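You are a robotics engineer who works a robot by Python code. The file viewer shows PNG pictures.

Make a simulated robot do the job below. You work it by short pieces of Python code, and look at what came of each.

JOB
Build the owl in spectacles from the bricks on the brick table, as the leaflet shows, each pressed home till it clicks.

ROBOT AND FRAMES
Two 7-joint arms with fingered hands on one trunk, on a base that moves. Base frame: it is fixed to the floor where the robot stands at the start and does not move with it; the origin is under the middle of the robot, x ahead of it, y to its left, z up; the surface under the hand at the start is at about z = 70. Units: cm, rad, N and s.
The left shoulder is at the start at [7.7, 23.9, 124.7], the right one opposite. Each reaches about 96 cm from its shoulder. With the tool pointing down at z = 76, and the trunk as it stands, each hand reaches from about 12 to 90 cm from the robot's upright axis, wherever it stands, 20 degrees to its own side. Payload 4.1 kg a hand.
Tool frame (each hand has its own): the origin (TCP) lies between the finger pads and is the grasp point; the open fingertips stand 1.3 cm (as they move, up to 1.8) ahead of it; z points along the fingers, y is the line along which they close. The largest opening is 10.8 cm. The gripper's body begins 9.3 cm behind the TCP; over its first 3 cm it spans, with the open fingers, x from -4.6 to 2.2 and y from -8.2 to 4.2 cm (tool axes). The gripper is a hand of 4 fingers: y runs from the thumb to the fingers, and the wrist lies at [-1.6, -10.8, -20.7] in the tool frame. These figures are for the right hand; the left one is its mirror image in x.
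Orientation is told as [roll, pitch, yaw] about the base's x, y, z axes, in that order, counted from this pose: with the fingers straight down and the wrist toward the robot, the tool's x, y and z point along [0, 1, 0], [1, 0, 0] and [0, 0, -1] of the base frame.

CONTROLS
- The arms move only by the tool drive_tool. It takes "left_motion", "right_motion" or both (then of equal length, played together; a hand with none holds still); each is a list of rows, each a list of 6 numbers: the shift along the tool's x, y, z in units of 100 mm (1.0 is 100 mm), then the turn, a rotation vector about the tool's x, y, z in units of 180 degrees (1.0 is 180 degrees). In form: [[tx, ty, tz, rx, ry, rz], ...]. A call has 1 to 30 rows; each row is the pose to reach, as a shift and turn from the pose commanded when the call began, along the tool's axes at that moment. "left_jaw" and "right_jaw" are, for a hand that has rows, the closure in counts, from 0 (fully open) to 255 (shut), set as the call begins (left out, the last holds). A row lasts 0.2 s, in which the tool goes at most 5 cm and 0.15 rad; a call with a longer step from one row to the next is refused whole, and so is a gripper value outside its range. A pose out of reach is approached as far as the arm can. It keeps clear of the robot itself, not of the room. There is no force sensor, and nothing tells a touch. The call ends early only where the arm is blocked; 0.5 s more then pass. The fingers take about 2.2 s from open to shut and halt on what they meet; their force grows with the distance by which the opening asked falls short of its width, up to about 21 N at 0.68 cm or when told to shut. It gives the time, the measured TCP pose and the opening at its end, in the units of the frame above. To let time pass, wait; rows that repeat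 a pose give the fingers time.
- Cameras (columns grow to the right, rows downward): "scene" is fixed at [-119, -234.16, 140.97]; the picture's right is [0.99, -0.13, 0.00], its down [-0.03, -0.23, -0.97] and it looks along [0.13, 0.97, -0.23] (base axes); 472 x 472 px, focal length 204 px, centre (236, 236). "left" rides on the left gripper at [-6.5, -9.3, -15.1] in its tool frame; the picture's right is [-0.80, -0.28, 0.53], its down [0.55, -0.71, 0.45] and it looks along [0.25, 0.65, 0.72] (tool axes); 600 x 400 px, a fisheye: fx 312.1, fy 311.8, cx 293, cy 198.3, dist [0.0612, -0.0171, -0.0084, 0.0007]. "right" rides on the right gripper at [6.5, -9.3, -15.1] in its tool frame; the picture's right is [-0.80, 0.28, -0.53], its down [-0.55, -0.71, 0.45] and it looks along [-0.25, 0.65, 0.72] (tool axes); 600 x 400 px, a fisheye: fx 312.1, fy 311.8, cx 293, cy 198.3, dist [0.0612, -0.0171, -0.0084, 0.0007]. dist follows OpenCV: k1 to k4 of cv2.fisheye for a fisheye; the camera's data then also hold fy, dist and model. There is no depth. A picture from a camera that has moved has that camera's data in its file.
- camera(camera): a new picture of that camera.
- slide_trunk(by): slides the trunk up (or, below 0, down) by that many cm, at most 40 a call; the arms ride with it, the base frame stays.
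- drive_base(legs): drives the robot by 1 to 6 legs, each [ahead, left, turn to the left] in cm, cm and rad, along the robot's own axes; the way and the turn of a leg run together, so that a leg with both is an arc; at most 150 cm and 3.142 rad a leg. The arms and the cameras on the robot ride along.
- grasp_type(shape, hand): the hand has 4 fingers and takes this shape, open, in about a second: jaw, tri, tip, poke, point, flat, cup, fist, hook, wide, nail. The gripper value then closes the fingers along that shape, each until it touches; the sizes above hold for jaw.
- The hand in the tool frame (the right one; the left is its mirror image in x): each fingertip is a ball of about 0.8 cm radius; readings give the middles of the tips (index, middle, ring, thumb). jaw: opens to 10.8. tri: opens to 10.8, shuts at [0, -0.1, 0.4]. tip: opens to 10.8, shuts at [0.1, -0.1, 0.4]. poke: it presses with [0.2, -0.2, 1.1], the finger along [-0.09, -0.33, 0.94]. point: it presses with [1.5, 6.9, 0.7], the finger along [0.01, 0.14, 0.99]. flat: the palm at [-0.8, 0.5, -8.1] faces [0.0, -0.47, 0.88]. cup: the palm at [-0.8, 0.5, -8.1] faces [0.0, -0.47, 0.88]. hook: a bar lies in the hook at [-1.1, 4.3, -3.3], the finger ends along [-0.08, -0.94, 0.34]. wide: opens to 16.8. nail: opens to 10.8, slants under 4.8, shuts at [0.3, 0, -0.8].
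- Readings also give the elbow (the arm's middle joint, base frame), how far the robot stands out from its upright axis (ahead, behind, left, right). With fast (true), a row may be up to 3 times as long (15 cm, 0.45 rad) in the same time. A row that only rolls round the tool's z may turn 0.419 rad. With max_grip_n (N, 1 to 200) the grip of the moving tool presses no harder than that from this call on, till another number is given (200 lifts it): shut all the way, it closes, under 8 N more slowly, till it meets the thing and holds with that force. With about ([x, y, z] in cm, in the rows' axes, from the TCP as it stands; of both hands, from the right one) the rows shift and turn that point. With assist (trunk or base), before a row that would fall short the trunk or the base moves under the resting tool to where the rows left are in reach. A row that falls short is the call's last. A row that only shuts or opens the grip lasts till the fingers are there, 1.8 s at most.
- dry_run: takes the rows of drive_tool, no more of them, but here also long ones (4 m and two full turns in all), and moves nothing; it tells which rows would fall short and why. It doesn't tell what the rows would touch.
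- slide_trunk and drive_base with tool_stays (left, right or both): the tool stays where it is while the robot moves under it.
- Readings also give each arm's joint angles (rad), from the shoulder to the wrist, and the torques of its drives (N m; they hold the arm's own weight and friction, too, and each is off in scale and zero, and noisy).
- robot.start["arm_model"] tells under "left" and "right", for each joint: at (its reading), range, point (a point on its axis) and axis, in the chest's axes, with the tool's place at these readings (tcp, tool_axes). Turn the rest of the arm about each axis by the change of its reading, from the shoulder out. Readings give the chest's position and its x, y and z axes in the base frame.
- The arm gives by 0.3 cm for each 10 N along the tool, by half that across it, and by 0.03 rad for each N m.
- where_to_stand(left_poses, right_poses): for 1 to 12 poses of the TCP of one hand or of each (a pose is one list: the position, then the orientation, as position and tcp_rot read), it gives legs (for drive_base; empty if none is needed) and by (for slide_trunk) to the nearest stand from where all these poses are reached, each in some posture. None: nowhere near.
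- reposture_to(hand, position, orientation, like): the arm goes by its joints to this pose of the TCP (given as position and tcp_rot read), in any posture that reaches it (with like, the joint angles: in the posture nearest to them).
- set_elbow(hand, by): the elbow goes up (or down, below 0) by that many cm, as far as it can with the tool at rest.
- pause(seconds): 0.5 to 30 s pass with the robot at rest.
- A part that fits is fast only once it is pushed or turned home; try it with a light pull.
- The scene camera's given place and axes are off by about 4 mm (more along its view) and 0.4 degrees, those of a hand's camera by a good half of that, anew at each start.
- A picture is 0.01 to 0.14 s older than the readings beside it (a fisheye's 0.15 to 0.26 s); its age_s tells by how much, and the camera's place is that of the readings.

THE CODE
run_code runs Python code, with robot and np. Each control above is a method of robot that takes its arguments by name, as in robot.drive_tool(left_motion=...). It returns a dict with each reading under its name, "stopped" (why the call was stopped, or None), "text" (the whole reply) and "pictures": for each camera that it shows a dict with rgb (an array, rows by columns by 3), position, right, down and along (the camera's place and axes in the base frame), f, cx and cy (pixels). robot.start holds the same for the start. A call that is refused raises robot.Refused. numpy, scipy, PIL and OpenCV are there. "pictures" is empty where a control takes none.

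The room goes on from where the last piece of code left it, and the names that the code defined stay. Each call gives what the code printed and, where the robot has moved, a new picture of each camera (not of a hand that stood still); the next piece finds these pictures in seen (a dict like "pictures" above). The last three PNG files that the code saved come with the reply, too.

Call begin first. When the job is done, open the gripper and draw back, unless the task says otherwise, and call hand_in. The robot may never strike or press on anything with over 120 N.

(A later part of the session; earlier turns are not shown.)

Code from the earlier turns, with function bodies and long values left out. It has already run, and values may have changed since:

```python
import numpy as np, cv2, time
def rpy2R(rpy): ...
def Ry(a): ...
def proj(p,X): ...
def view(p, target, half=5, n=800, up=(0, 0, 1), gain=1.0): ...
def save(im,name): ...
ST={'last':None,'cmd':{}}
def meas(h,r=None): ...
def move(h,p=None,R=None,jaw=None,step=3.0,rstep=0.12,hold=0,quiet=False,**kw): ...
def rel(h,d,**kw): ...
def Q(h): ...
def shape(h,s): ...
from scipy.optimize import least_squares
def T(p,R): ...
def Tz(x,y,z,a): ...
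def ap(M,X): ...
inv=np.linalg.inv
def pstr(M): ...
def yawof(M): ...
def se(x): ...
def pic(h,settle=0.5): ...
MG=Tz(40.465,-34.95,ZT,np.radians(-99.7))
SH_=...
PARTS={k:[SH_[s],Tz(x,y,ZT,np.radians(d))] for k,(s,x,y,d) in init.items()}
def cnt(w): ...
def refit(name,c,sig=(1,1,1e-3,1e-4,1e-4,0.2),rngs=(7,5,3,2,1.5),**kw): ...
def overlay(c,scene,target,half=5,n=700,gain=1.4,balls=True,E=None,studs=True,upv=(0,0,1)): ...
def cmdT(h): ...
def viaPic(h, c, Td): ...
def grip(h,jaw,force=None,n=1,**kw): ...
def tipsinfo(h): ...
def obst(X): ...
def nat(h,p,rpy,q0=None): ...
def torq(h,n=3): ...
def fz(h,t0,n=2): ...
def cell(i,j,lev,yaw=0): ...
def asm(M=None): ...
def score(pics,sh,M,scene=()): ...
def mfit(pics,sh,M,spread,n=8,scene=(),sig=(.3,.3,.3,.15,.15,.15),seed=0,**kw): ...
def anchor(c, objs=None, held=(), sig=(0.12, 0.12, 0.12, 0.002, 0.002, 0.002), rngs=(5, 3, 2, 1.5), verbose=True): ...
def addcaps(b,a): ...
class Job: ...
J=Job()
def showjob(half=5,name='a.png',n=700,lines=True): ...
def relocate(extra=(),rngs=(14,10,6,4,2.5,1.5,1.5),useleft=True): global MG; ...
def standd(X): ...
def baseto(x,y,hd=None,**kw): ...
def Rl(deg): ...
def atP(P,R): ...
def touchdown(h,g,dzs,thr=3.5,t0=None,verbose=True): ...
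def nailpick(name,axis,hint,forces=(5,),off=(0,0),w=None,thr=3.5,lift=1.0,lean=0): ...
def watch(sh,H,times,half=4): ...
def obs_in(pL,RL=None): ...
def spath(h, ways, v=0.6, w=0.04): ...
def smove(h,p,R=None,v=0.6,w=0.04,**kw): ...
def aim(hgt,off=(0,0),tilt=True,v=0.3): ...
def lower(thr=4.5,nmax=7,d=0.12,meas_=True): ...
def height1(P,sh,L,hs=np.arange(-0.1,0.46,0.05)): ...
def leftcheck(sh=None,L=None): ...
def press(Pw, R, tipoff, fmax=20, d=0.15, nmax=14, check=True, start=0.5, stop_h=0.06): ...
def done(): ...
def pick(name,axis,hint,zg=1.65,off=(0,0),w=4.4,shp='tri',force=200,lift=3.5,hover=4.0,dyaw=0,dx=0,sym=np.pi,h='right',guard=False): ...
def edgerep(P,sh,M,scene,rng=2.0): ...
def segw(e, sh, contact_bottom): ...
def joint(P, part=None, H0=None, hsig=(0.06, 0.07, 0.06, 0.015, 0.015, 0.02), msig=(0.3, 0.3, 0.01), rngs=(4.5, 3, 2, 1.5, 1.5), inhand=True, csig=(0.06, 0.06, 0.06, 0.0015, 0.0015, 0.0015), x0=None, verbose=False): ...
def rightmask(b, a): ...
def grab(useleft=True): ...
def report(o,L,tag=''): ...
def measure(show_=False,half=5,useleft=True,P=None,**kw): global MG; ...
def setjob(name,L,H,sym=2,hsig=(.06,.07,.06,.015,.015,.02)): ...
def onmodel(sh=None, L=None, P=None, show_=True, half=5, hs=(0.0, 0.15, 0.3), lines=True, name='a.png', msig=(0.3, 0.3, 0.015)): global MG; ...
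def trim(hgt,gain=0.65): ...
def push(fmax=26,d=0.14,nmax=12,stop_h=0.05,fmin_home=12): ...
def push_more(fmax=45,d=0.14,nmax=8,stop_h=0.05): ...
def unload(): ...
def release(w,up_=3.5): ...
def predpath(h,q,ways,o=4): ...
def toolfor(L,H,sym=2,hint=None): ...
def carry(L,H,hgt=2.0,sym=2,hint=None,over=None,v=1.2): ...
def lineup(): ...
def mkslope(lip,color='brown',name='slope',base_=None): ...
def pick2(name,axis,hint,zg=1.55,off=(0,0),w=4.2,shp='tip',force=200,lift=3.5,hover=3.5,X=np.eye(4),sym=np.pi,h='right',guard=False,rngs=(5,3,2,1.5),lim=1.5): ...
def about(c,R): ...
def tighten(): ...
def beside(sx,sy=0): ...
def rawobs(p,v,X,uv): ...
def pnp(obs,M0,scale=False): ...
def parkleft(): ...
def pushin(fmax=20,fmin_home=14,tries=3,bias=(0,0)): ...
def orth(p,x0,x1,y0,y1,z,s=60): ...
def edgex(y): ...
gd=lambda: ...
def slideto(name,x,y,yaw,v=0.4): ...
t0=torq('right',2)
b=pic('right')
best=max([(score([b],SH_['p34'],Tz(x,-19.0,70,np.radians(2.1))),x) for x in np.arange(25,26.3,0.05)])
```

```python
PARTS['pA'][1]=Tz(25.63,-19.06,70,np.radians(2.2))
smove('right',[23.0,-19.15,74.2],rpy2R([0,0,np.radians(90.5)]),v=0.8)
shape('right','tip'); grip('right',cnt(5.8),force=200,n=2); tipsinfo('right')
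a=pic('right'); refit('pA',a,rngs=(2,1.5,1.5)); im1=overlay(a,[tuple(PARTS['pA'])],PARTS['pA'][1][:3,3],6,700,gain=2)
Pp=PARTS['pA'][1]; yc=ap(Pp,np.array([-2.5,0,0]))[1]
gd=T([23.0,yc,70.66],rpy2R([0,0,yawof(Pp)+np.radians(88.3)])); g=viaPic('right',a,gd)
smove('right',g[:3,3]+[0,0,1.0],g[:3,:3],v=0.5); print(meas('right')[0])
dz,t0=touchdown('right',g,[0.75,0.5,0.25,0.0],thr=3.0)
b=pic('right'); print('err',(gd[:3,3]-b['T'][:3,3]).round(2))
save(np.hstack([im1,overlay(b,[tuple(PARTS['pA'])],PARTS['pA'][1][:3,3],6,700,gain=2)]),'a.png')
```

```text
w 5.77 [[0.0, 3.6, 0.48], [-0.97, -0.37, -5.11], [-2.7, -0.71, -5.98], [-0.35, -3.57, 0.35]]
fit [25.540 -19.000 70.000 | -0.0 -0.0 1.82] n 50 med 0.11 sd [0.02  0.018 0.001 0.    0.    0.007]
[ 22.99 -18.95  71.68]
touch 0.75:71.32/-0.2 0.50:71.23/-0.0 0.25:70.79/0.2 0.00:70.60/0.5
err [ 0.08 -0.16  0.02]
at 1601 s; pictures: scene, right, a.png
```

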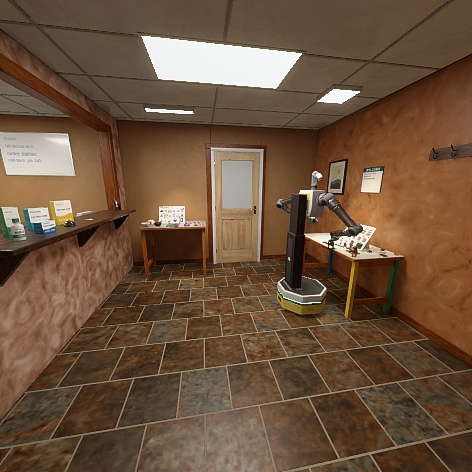

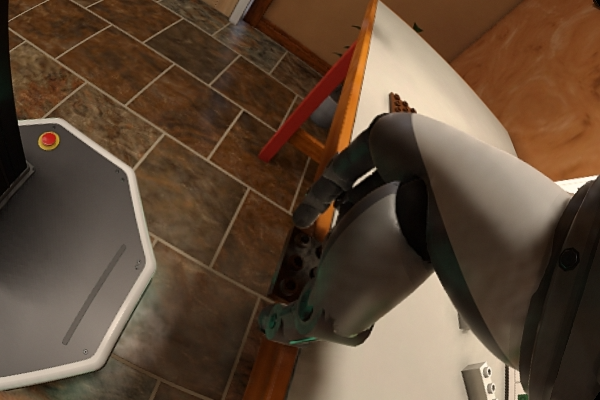

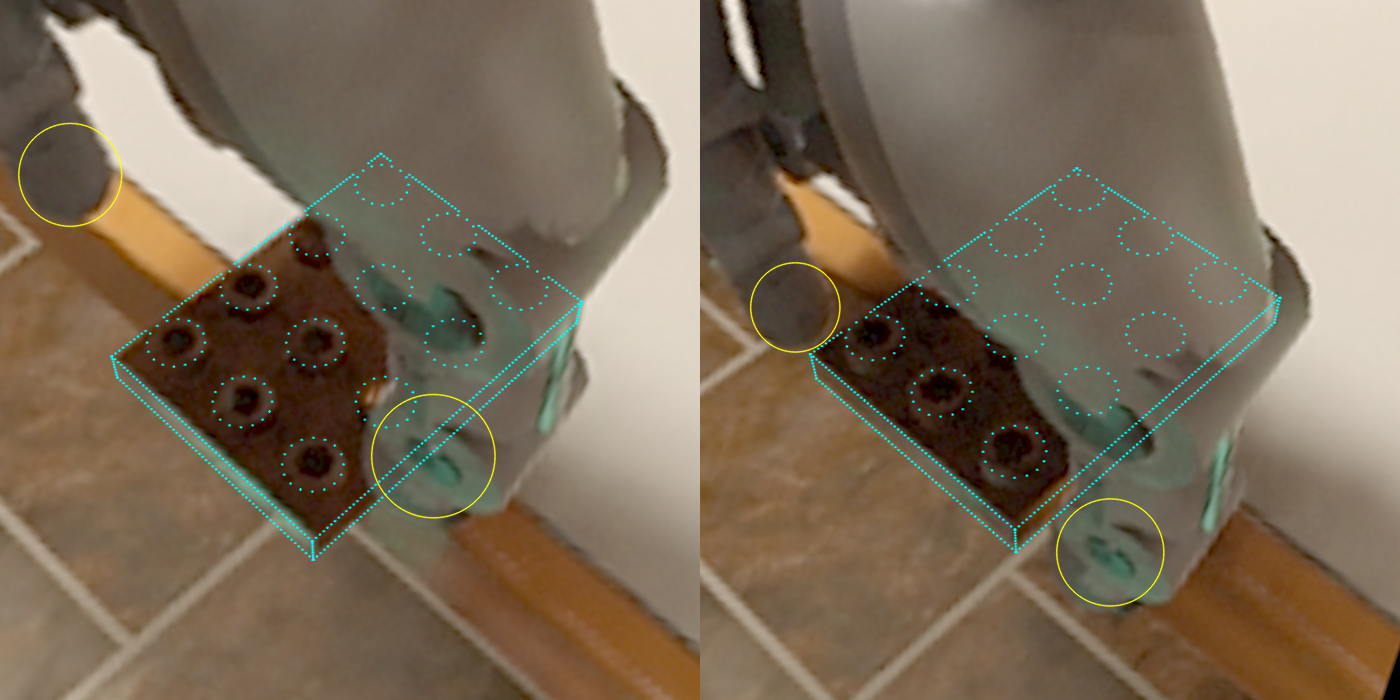

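```python
rel('right',[0.13,-0.12,0],quiet=True); b=pic('right'); print('err',(gd[:3,3]-b['T'][:3,3]).round(2),fz('right',t0).round(1))
H=inv(b['T'])@PARTS['pA'][1]; print(pstr(H))
grip('right',255,force=3,n=3); tipsinfo('right')
c1=pic('right')
grip('right',255,force=11,n=3); tipsinfo('right')
smove('right',ST['cmd']['right'][0]+[0.3,0,0.4],v=0.15)
c2=pic('right'); tipsinfo('right')
save(np.hstack([overlay(c,[(SH_['p34'],c['T']@H)],c['T'][:3,3],6,700,gain=2) for c in (c1,c2)]),'a.png')
```

```text
err [-0.09  0.1   0.06] [ 0.  -0.5  0.7]
[-2.452 0.174 0.609 | 179.8 -0.1 178.28]
w 4.28 [[0.0, 2.81, 0.4], [-1.07, -0.34, -5.7], [-2.75, -0.71, -6.63], [-0.3, -3.12, 0.35]]
w 4.06 [[-0.03, 2.57, 0.38], [-1.02, -0.34, -6.24], [-2.8, -0.56, -7.07], [-0.3, -3.12, 0.35]]
w 4.06 [[-0.03, 2.57, 0.38], [-1.02, -0.34, -6.24], [-2.85, -0.47, -7.07], [-0.3, -3.12, 0.35]]
at 1608 s; pictures: scene, right, a.png
```

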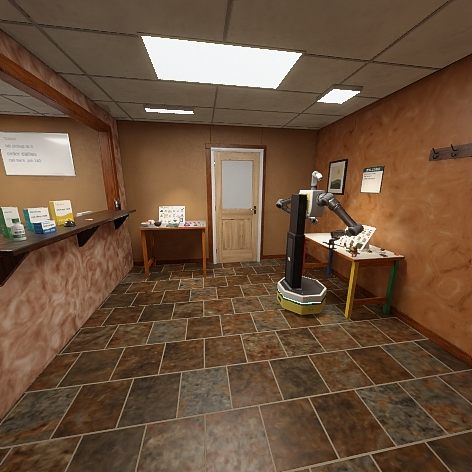

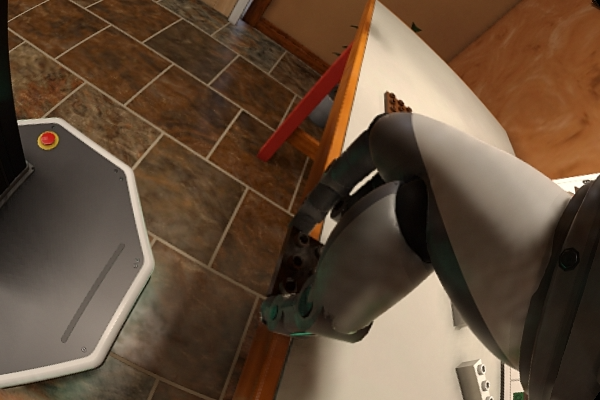

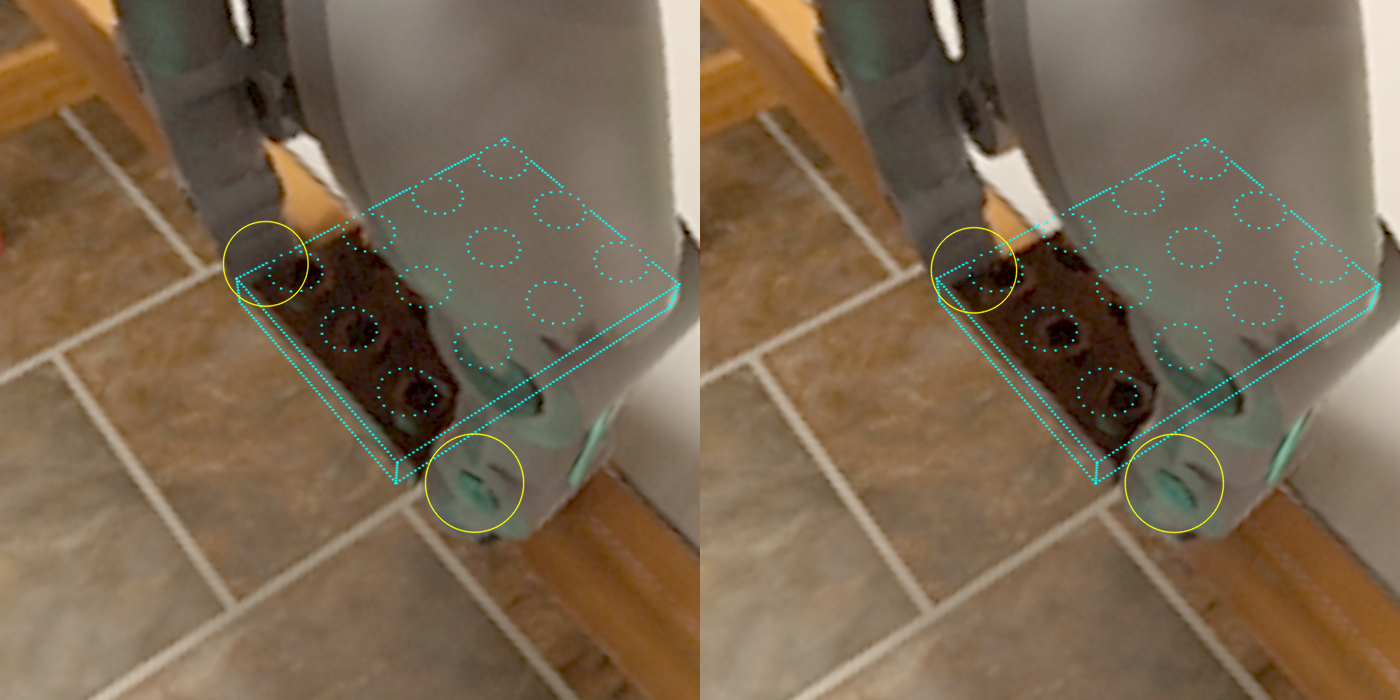

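```python
smove('right',[24.5,-19.2,72.2],v=0.4)
smove('right',[29.5,-22,72.6],v=0.6); tipsinfo('right')
smove('right',[30.5,-24,73.5],rpy2R([0,0,0.5]),v=0.7,w=0.05); tipsinfo('right'); print(Q('right'))
move('left',[30,2,84],[0,-0.7,-0.5],quiet=True); move('left',[31,-6,80],[0,-0.8,-0.45],quiet=True)
a=pic('right'); b=addcaps(pic('left',0),a)
H[1,3]=-0.15
M=mfit([a,b],SH_['p34'],a['T']@H,(.15,.15,.1,.03,.06,.04),n=10); Hn=inv(a['T'])@M; print(pstr(Hn))
save(np.hstack([overlay(p,[(SH_['p34'],M)],M[:3,3],5.5,700,gain=2,balls=False) for p in (a,b)]),'a.png')
```

```text
w 4.08 [[-0.03, 2.61, 0.41], [-1.02, -0.34, -6.24], [-2.85, -0.47, -7.07], [-0.3, -3.12, 0.35]]
w 4.08 [[-0.03, 2.7, 0.43], [-1.02, -0.34, -6.24], [-2.85, -0.47, -7.07], [-0.39, -3.08, 0.28]]
[ 0.096  0.492 -1.105  1.984 -0.141 -1.084  0.787]
fit [31.512 -26.368 72.942 | -0.5 2.7 -58.62] n 183 med 0.14 sd [0.024 0.018 0.023 0.008 0.007 0.006]
[-2.500 -0.105 0.610 | 179.4 -2.6 177.46]
at 1622 s; pictures: scene, right, left, a.png
```

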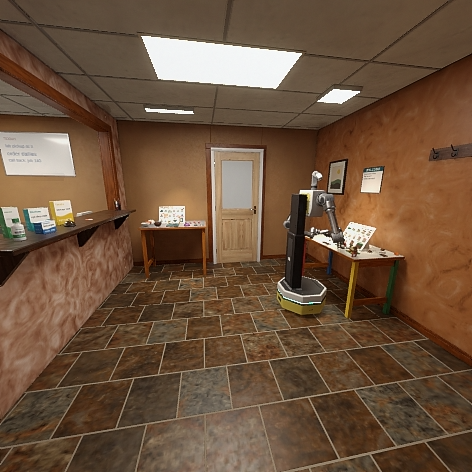

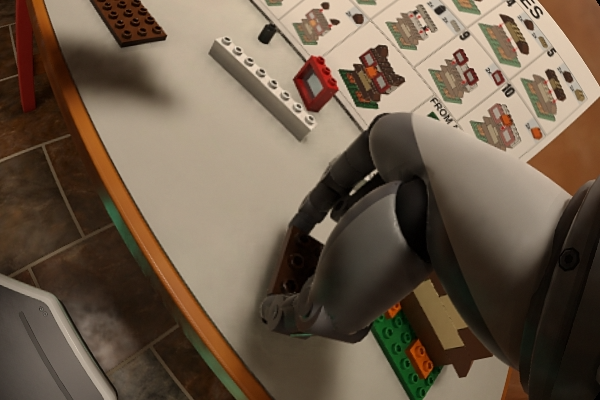

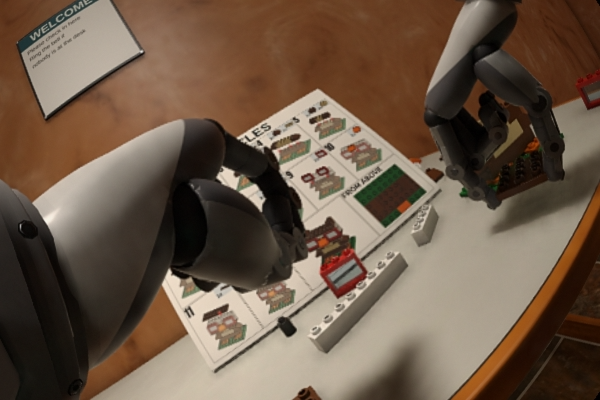

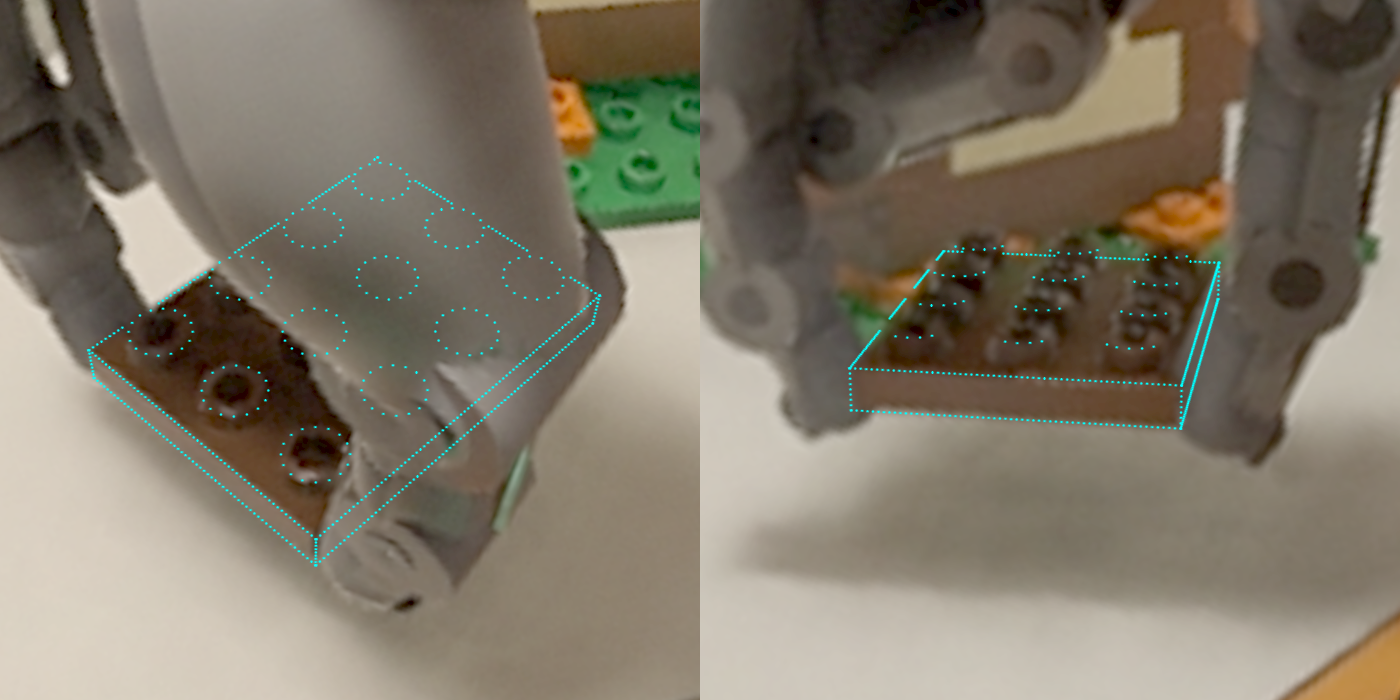

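```python
H=Hn; L=cell(5.5,2,11)
move('left',[31,0,85],[0,-0.7,-0.5],quiet=True)
smove('right',[31,-27,80.3],rpy2R([0,0,0.3]),v=0.6,w=0.04)
carry(L,H,hgt=1.6,sym=2,over=2.4,v=0.8)
obs_in([38,-20,82.5])
setjob('pA',L,H,sym=2,hsig=(0.1,0.08,0.08,0.02,0.05,0.03))
measure(True,6); tipsinfo('right')
```

```text
right [ 39.35 -35.8   79.25] [ 0.105  0.436 -0.815  2.002 -0.229 -1.45   1.07 ]
left t=1634 p [ 36.2  -14.91  82.95] rpy [0.002, -0.845, -0.359] err [0. 0. 0.] [0. 0. 0.] w 0.0
Traceback (most recent call last):
  File "code169", line 5, in <module>
    obs_in([38,-20,82.5])
    ~~~~~~^^^^^^^^^^^^^^^
  File "code84", line 11, in obs_in
    move('left',pL,RL,quiet=True,step=2); print('left',meas('left')[0],Q('left'),ST['last']['left_elbow'],np.round(fullclear('left',Q('left')),1))
    ~~~~^^^^^^^^^^^^^^^^^^^^^^^^^^^^^^^^
  File "code19", line 11, in play
    resync(h); show(h); raise Short(str(r['stopped'])+' e=%.2f %.3f '%(e,ea)+str(extra))
                        ^^^^^^^^^^^^^^^^^^^^^^^^^^^^^^^^^^^^^^^^^^^^^^^^^^^^^^^^^^^^^^^^
Short: None e=5.42 0.080 {'left hand out of reach, approached as far as the arm can': "row 9 (row 9: the arm would meet the robot's body; short by 1.8 cm and 0.017 rad)", "left joints allow a turn about the tool's z of": [5.061, 0.0]}
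at 1634 s; pictures: scene, right, left
```

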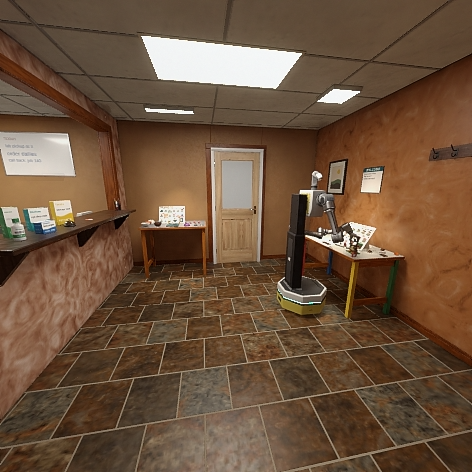

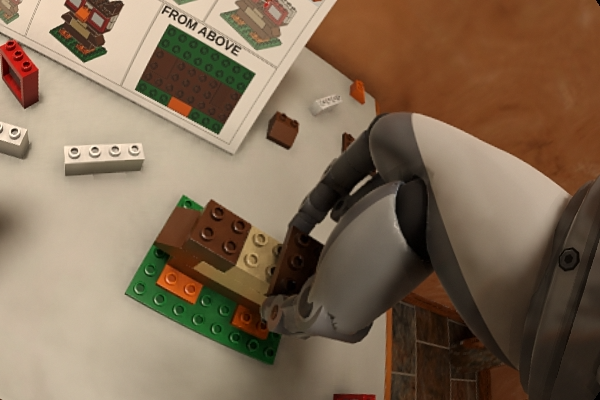

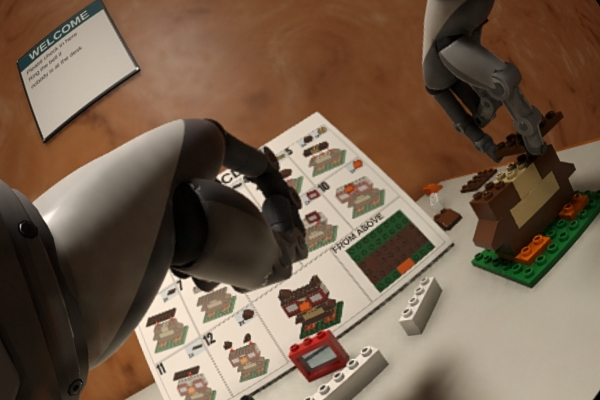

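```python
print(Q('left'))
move('left',[32,2,89],[0,-0.5,-0.2],quiet=True)
move('left',[28,20,89],[0,-0.3,0.0],quiet=True); print(Q('left'))
nat('left',[25,27,90],[0,-0.3,0.0],q0=[-0.83,1.15,-0.1,2.22,-0.38,-0.39,1.4]); print(Q('left'))
obs_in([38,-20,82.5])
setjob('pA',L,H,sym=2,hsig=(0.1,0.08,0.08,0.02,0.05,0.03))
measure(True,6); tipsinfo('right')
```

```text
[-0.476 -0.096 -0.429  1.772 -0.955  0.148  0.7  ]
[-0.623  0.908 -0.237  2.358 -0.175 -0.675  0.969]
nat [-0.82  1.15 -0.11  2.23 -0.38 -0.41  1.4 ] 0.0
None [-0.829  1.126 -0.082  2.238 -0.319 -0.394  1.316] [-21.74, 37.06, 118.72]
left t=1638 p [25.09 27.22 90.04] rpy [-0.006, -0.301, -0.003] err [0. 0. 0.] [0. 0. 0.] w 0.0
[-0.829  1.126 -0.082  2.238 -0.319 -0.394  1.316]
left [ 38.21 -20.28  82.3 ] [-0.127  0.251 -0.791  1.606 -1.864 -0.499  2.012] [-6.06, 12.02, 91.38] [16.  20.4 45.4 76.5]
   off [-0.02  0.02  1.64] rot [ 0.4  0.7 -0.6] | dH [0.08 0.02 0.05] [-0.2  0.8  0.9] | dG [-0.04 -0.07] -0.1 | zmax 0.9 n 153
w 4.13 [[0.17, 2.7, 0.42], [-1.02, -0.34, -6.24], [-2.85, -0.47, -7.07], [-0.27, -3.04, 0.3]]
at 1645 s; pictures: scene, left, a.png
```

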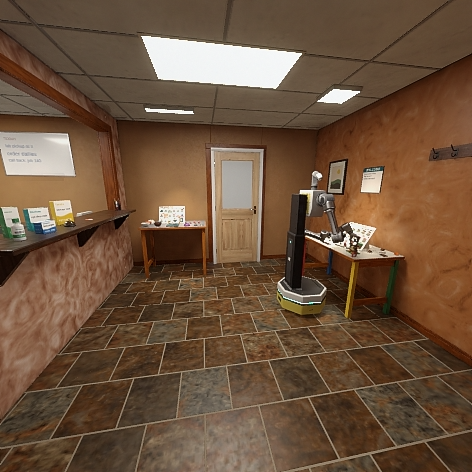

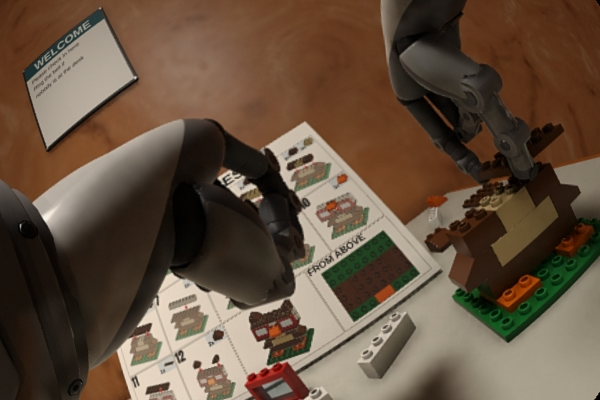

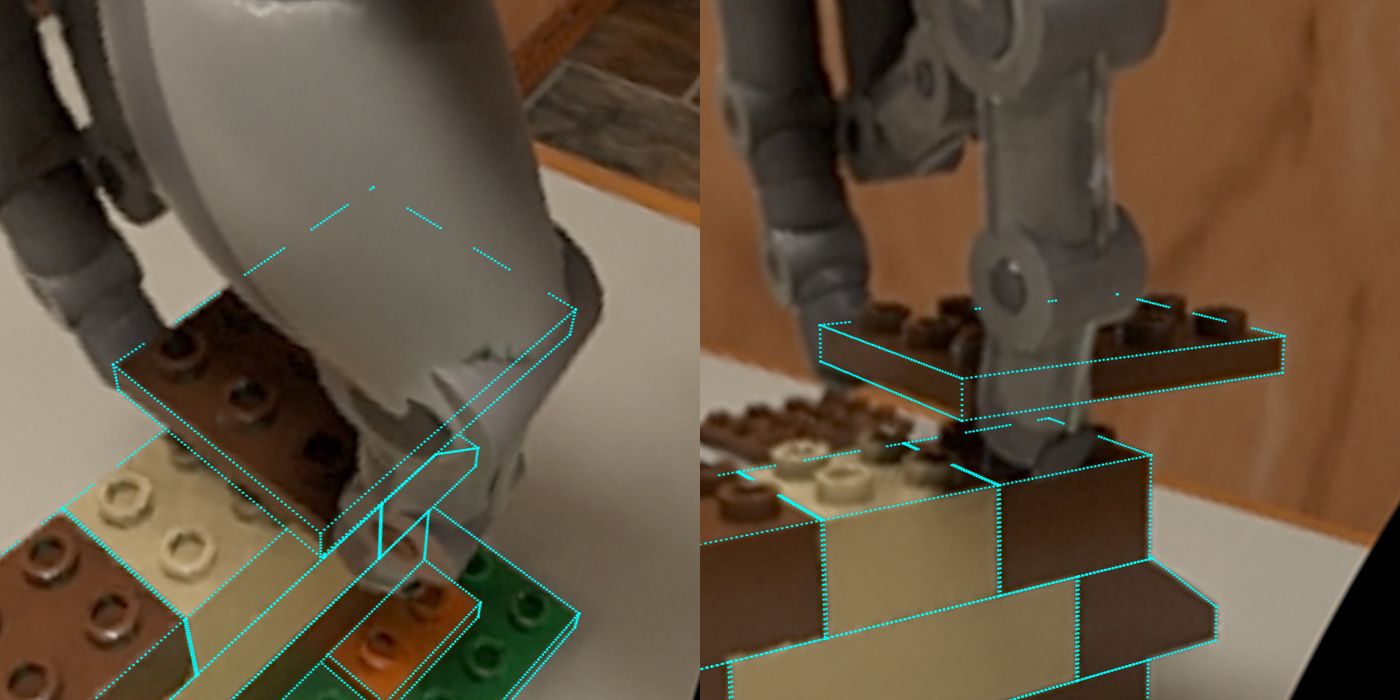

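```python
J.H0=J.H; J.hsig=(0.05,0.05,0.05,0.012,0.03,0.015)
lineup()
pushin(fmax=9,fmin_home=7); tipsinfo('right')
showjob(5)
```

```text
off [ 0.02 -0.02  0.92] rot [-0.5  0.7  0.4] | dH [-0.05  0.01 -0.01] [ 0.3  0.4 -0.6] | dG [-0.03  0.04] 0.0 | zmax 0.4 n 182
   off [-0.04 -0.08  0.72] rot [ 0.  -0.1  0.1] | dH [-0.04  0.   -0.01] [ 0.3  0.6 -0.7] | dG [0.02 0.05] -0.0 | zmax 0.6 n 181
   off [-0.01  0.02  0.62] rot [-0.  -0.1  0.2] | dH [-0.04  0.   -0.01] [ 0.4  0.6 -0.8] | dG [-0.06 -0.  ] -0.0 | zmax 0.7 n 190
F [0.3 0.  1.3]   off [-0.01  0.    0.47] rot [ 0.2  0.1 -0.5] | dH [-0.04 -0.   -0.  ] [ 0.3  0.7 -0.1] | dG [ 0.02 -0.05] -0.0 | zmax 0.7 n 154
F [0.3 0.2 2.7]   off [0.01 0.   0.46] rot [ 0.2  0.2 -0.1] | dH [-0.05  0.01 -0.01] [ 0.3  0.9 -0.5] | dG [0.01 0.  ] 0.0 | zmax 0.7 n 174
F [-1.6 -0.2  8.4]   off [0.   0.03 0.34] rot [ 1.6 -0.9 -1.4] | dH [-0.05  0.03  0.01] [-1.  -0.2  0.9] | dG [-0.02  0.02] 0.1 | zmax 0.7 n 70
F [-3.  -0.1  8.2]   off [0.19 0.8  0.08] rot [ 1.9  0.4 -0.1] | dH [-0.04 -0.02  0.08] [-0.4  1.3 -0.5] | dG [-0.73  0.24] -0.8 | zmax 0.5 n 35
F [-4.3 -0.   9.9]   off [ 0.23  0.87 -0.02] rot [2.6 1.6 0. ] | dH [-0.05 -0.02  0.07] [-0.7  1.2 -0.4] | dG [-0.07  0.01] 0.2 | zmax 0.5 n 31
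w 3.29 [[0.06, 1.79, 0.27], [-0.86, -0.46, -5.81], [-2.7, -0.7, -6.48], [-0.08, -2.43, 0.08]]
at 1663 s; pictures: scene, right, a.png
```

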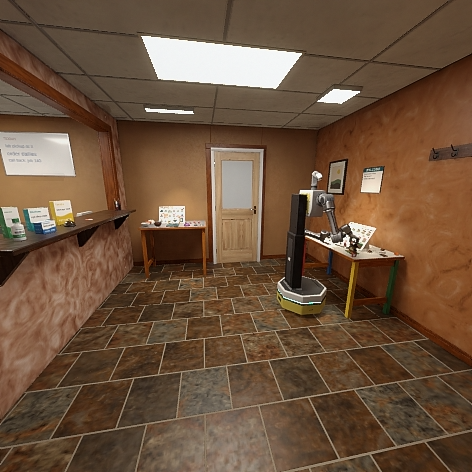

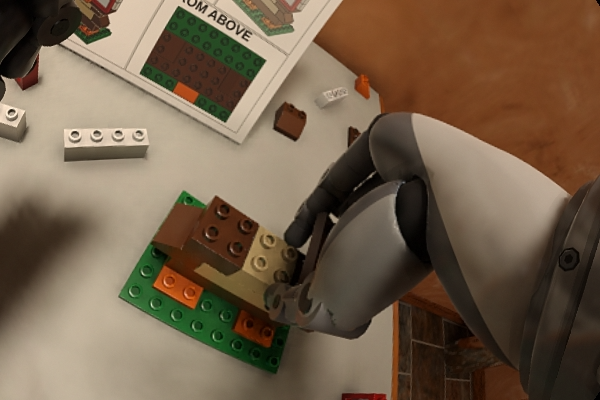

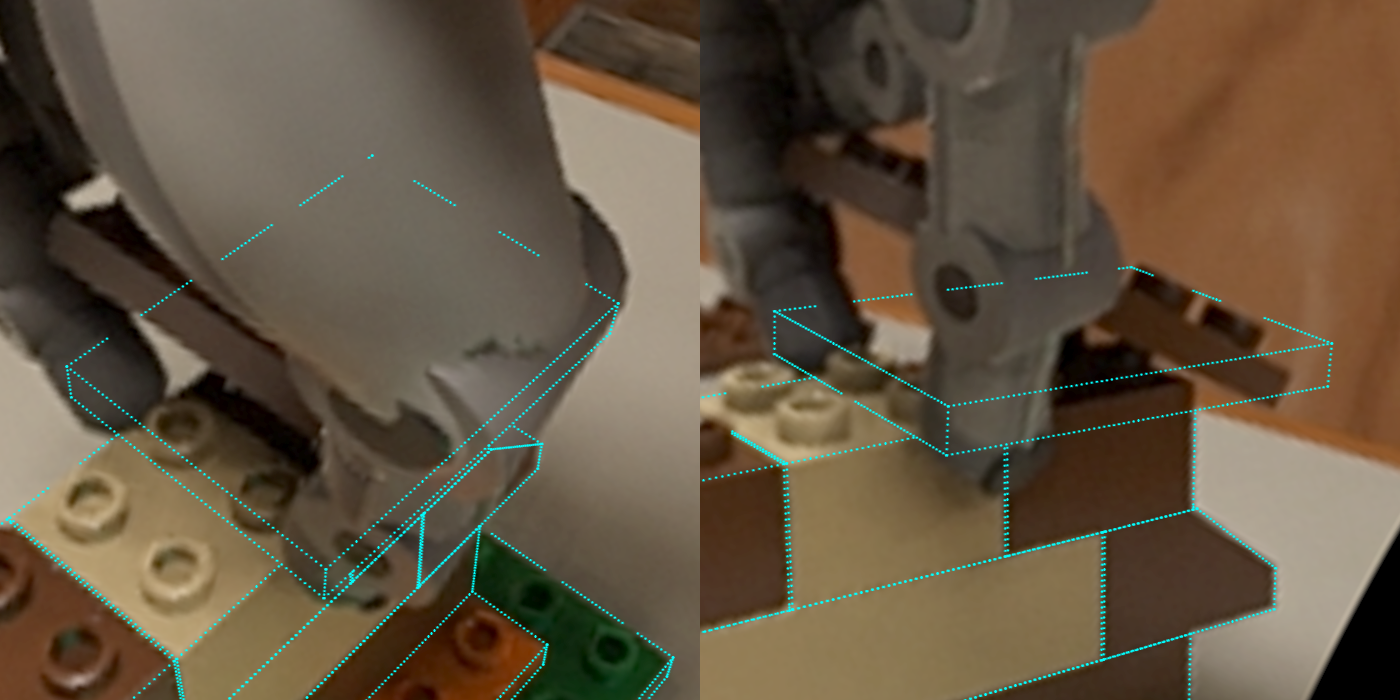

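```python
P=grab() if False else None
a=pic('right'); b=addcaps(pic('left',0),a)
aa=anchor(a); bb=anchor(b)
tg=ap(MG,np.array([3.2,-0.8,8.3]))
vs=[view(p,tg,5,800,gain=2.2) for p in (aa,bb)]
save(np.hstack([v['rgb'] for v in vs]),'a.png'); print(pstr(inv(MG)@aa['T'])); tipsinfo('right')
```

```text
anchor right shift at model [-0.1    0.013  0.106] rot [-0.08  0.06 -0.1 ] n 876 med 0.22
 anchor left shift at model [0.007 0.018 0.033] rot [0.   0.05 0.07] n 1056 med 0.18
[0.810 0.190 7.711 | 179.1 4.1 178.10]
w 3.36 [[0.06, 1.79, 0.27], [-0.86, -0.46, -5.81], [-2.7, -0.7, -6.48], [-0.08, -2.43, 0.08]]
at 1663 s; pictures: scene, a.png
```

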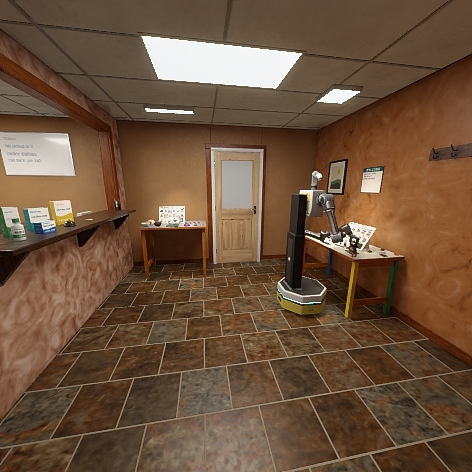

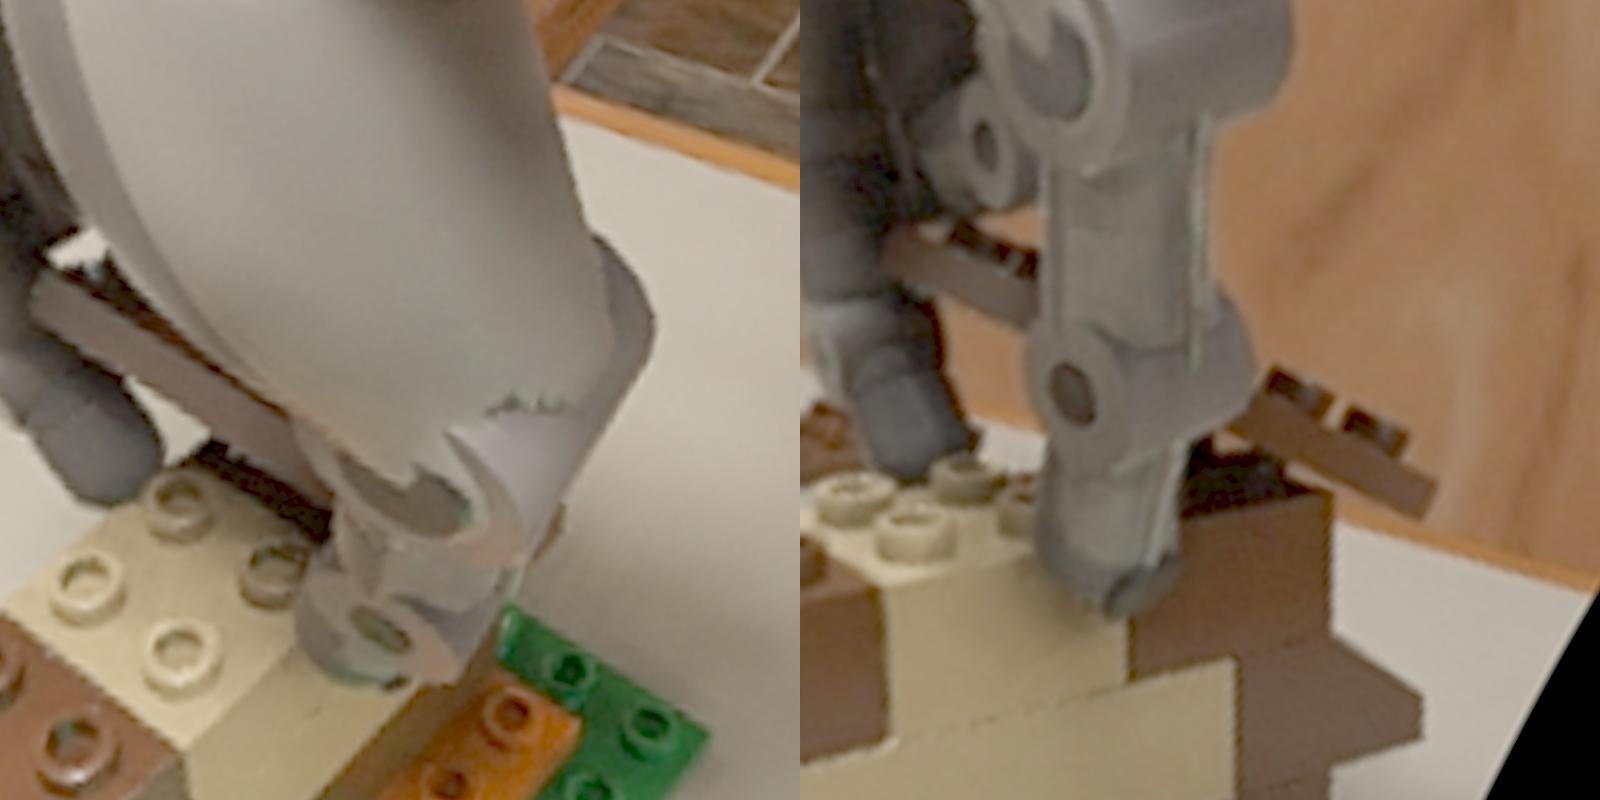

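```python
ax,ay=3.18,2.38
pts=[(vs[0],(-ax,ay,.64),(42,268)),(vs[0],(-ax,ay,0),(30,312)),(vs[1],(-ax,ay,.64),(92,225)),(vs[1],(-ax,ay,0),(80,265)),(vs[1],(ax,-ay,.64),(640,482)),(vs[1],(ax,-ay,0),(622,520))]
lns=[(vs[1],(-ax,-ay,0),(ax,-ay,0),(435,428)),(vs[1],(-ax,-ay,0),(-ax,ay,0),(230,330)),(vs[0],(-ax,-ay,0),(-ax,ay,0),(320,505)),(vs[0],(-ax,-ay,.64),(-ax,ay,.64),(290,415))]
def pnpl(pts,lns,M0):
    def res(x):
        Mx=M0@se(x); r=[np.ravel(proj(v,ap(Mx,np.array([X],float))))-np.array(uv) for v,X,uv in pts]
        for v,A,B,uv in lns:
            p1,p2=proj(v,ap(Mx,np.array([A,B],float))); d=(p2-p1)/np.linalg.norm(p2-p1); e=np.array(uv)-p1; r.append([d[0]*e[1]-d[1]*e[0]])
        return np.concatenate(r)
    r=least_squares(res,np.zeros(6)); print(r.fun.round(0)); return M0@se(r.x)
Mp=pnpl(pts,lns,MG@T([3.6,-0.3,8.6],Ry(0.5))); Lp_=inv(MG)@Mp; print(pstr(Lp_))
print(ap(Lp_,np.array([[x,y,0] for x in(-ax,ax) for y in(-ay,ay)])).round(2))
print('tips in model',ap(inv(MG)@aa['T'],np.array(ST['last']['right_fingertips'])).round(2))
save(np.hstack([overlay(p,asm()+[(SH_['p34'],Mp)],tg,5,800,gain=2.2,balls=False) for p in (aa,bb)]),'a.png')
```

```text
[ 0. -3. -1.  2.  2. -4. -7.  1.  4. -2.  2.  4. -2.  2. -5.  2.]
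[3.318 0.454 8.068 | 4.8 29.0 5.48]
[[ 0.68 -2.18  9.44]
 [ 0.42  2.56  9.78]
 [ 6.22 -1.65  6.36]
 [ 5.96  3.09  6.7 ]]
tips in model [[ 0.83  1.98  7.47]
 [ 1.24 -0.38 13.56]
 [ 3.02 -0.69 14.35]
 [ 0.82 -2.24  7.6 ]]
at 1663 s; pictures: a.png
```

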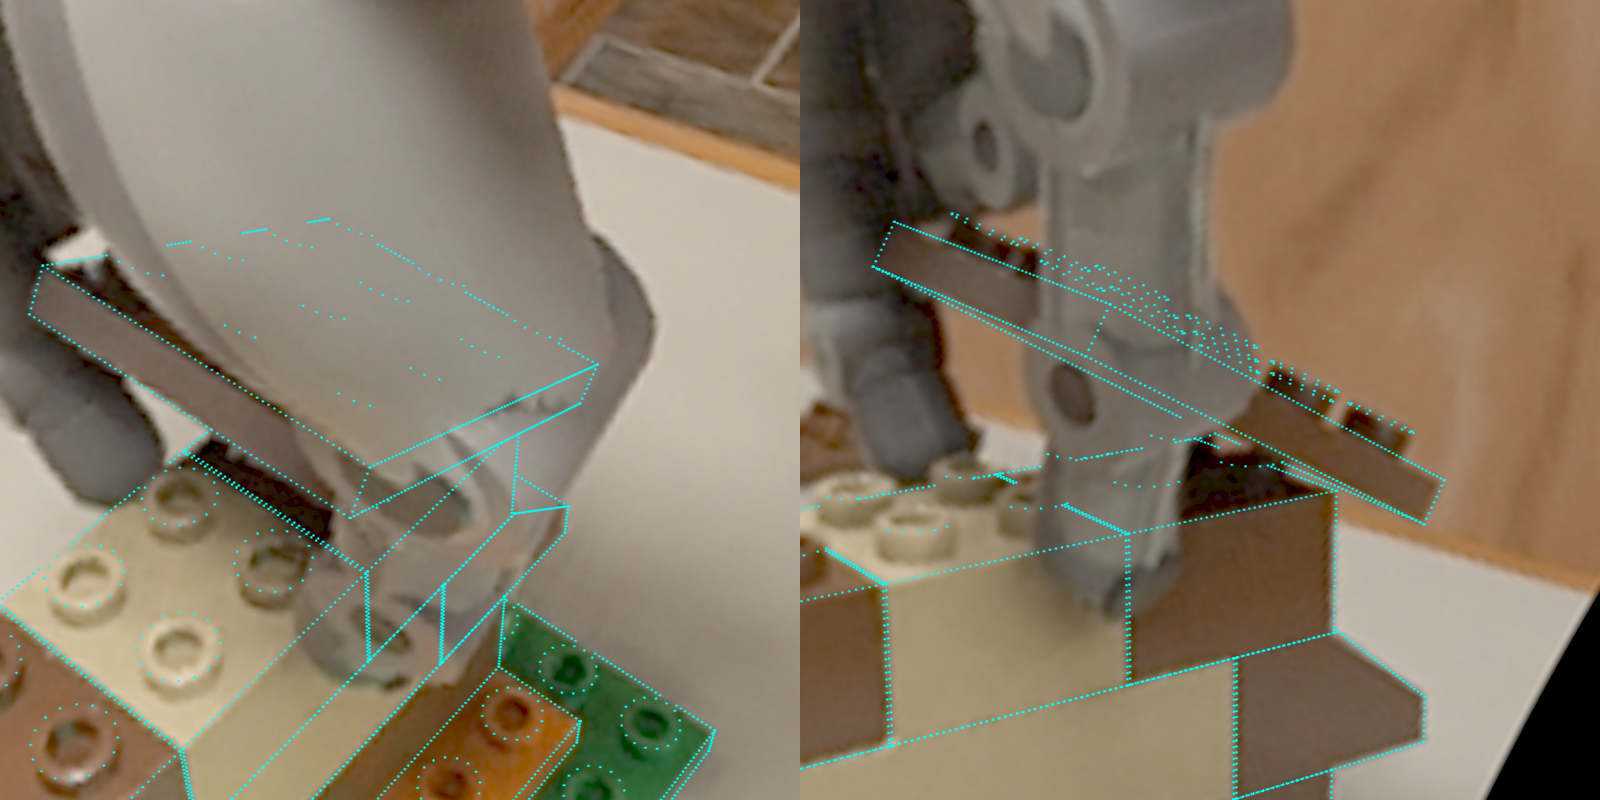

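```python
def mdir(v): return MG[:3,:3]@np.array(v,float)
rel('right',[0,0,0.45],quiet=True,tol=2.5,step=0.25); print(fz('right',J.t0).round(1)); tipsinfo('right')
smove('right',ST['cmd']['right'][0]+mdir([-1.0,0,0.05]),v=0.2,tol=2.5); print(fz('right',J.t0).round(1)); tipsinfo('right')
a=pic('right'); b=addcaps(pic('left',0),a)
Mp2=T(mdir([-1,0,0.1]),np.eye(3))@Mp
save(np.hstack([overlay(p,asm()+[(SH_['p34'],Mp2)],tg,6,700,gain=2.2,balls=False,studs=False) for p in (a,b)]),'a.png')
```

```text
[-0.6  0.2  3. ]
w 2.69 [[-0.1, 1.62, 0.35], [-0.93, -0.06, -6.27], [-2.71, -0.52, -7.0], [-0.11, -2.22, 0.33]]
[-0.6 -1.6  4.7]
w 2.71 [[0.07, 1.54, 0.27], [-0.92, -0.22, -6.42], [-2.71, -0.52, -7.0], [-0.11, -2.22, 0.33]]
at 1668 s; pictures: scene, right, a.png
```

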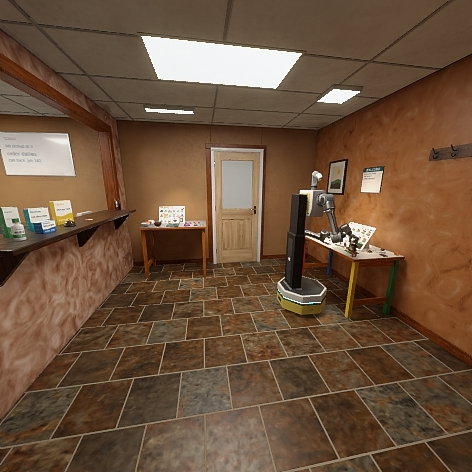

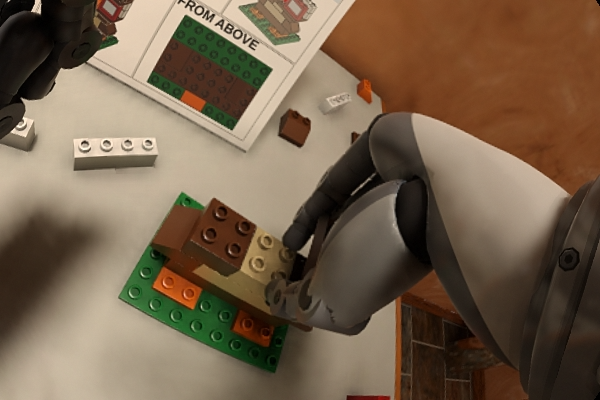

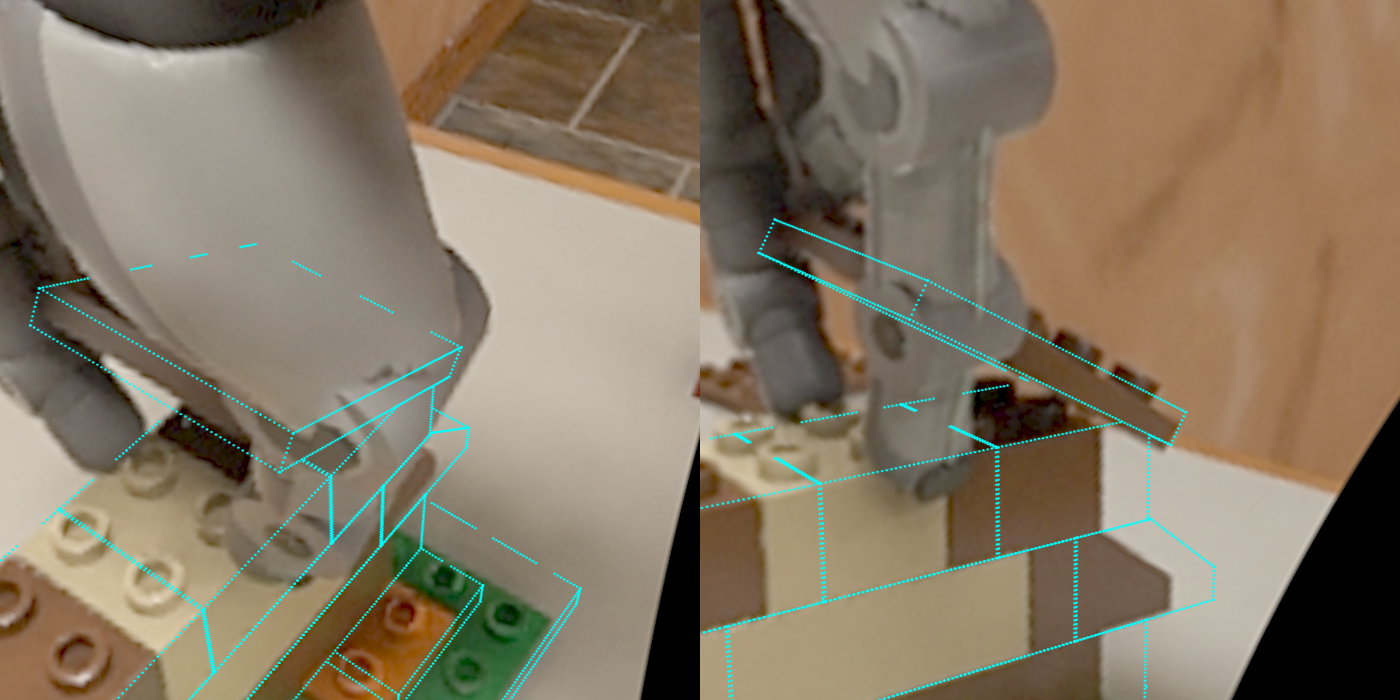

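```python
MG=T(mdir([-0.95,0,0]),np.eye(3))@MG
P=relocate(rngs=(6,4,2.5,1.5,1.5))
aa=anchor(P[0]); bb=anchor(P[1])
tg=ap(MG,np.array([3.2,-0.3,8.3]))
vs=[view(p,tg,5,800,gain=2.2) for p in (aa,bb)]
print('tips in model',ap(inv(MG)@aa['T'],np.array(ST['last']['right_fingertips'])).round(2))
save(np.hstack([v['rgb'] for v in vs]),'a.png')
```

```text
model moved [ 0.03 -0.   -0.  ] 0.5 [39.296 -33.934 69.998 | 0.0 -0.0 -96.75]
 anchor right shift at model [-0.055  0.017  0.115] rot [-0.11 -0.   -0.08] n 873 med 0.23
 anchor left shift at model [-0.002  0.007  0.036] rot [-0.01  0.05  0.07] n 1042 med 0.19
tips in model [[ 0.81  1.71  7.74]
 [ 1.24 -0.17 14.45]
 [ 2.97 -0.55 15.16]
 [ 0.84 -2.05  7.63]]
at 1669 s; pictures: scene, a.png
```

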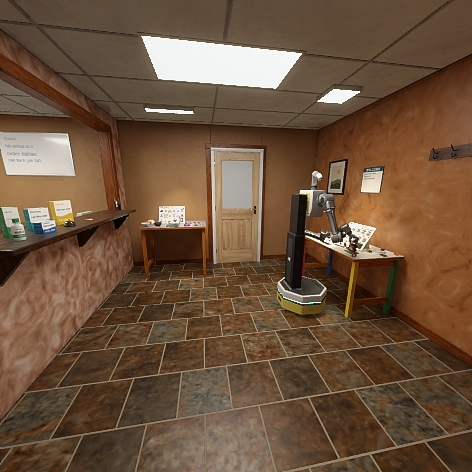

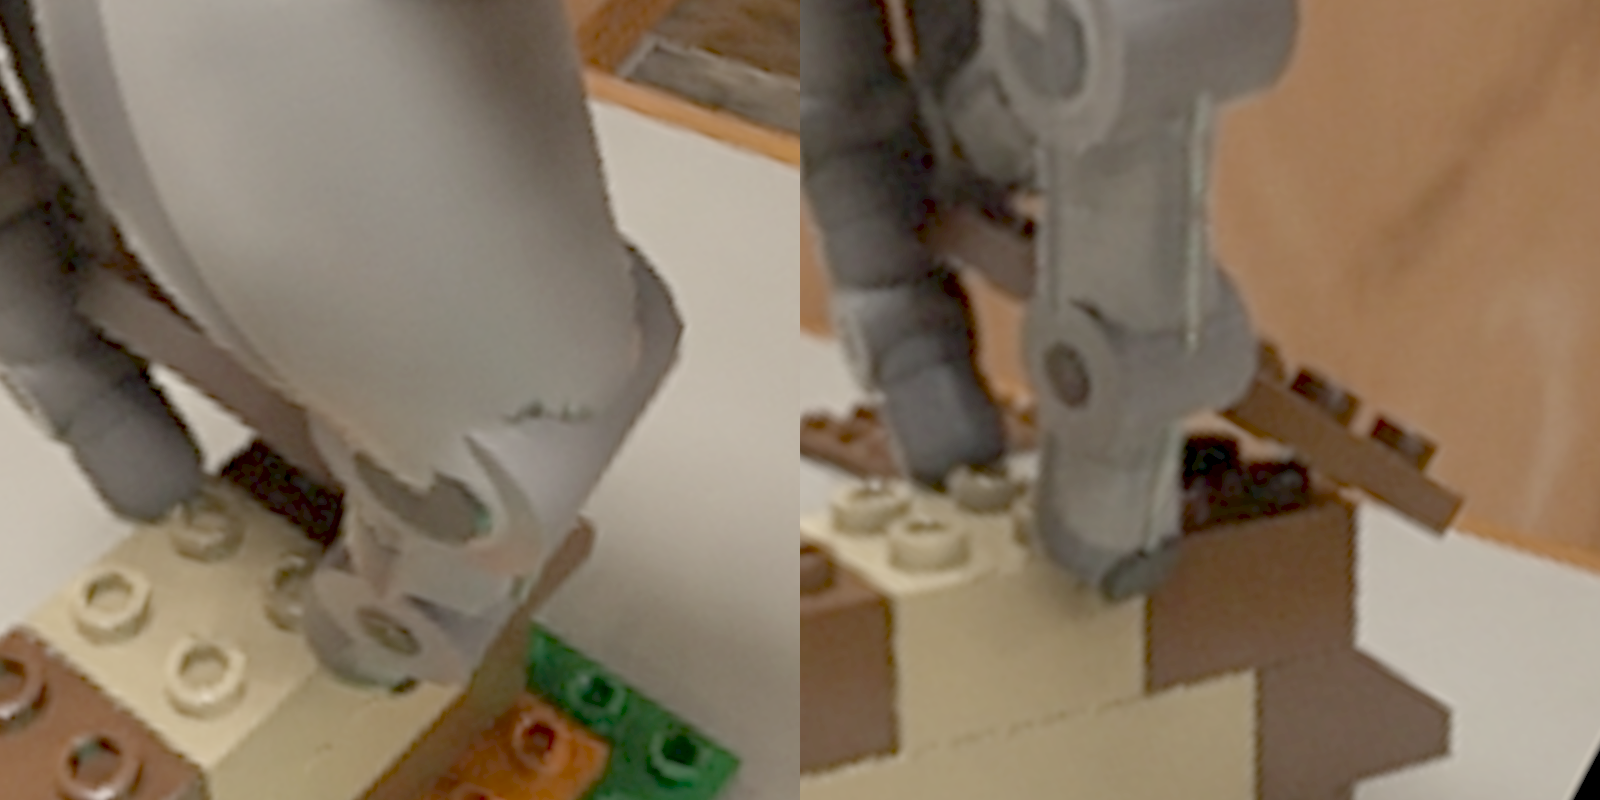

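```python
ims=[]
def snapL(tg_,half=5,n=470):
    b=pic('left',0.3); return view(b,tg_,half,n,gain=2.2)['rgb']
grip('right',cnt(3.3),force=200,n=2); tipsinfo('right'); ims.append(snapL(tg))
rel('right',mdir([0,0.15,0]),quiet=True,tol=2.5)
a=pic('right'); print('tips in model',ap(inv(MG)@anchor(a,verbose=False)['T'],np.array(ST['last']['right_fingertips']))[[0,3]].round(2),fz('right',J.t0).round(1))
ims.append(snapL(tg))
save(np.hstack(ims),'a.png')
```

```text
w 3.32 [[0.08, 1.91, 0.42], [-0.92, -0.22, -6.42], [-2.71, -0.52, -7.0], [-0.13, -2.47, 0.16]]
Traceback (most recent call last):
  File "code176", line 4, in <module>
    grip('right',cnt(3.3),force=200,n=2); tipsinfo('right'); ims.append(snapL(tg))
                                                                        ~~~~~^^^^
  File "code176", line 3, in snapL
    b=pic('left',0.3); return view(b,tg_,half,n,gain=2.2)['rgb']
Refused: 0.3 is not a number from 0.5 to 30
at 1670 s; pictures: scene, right
```

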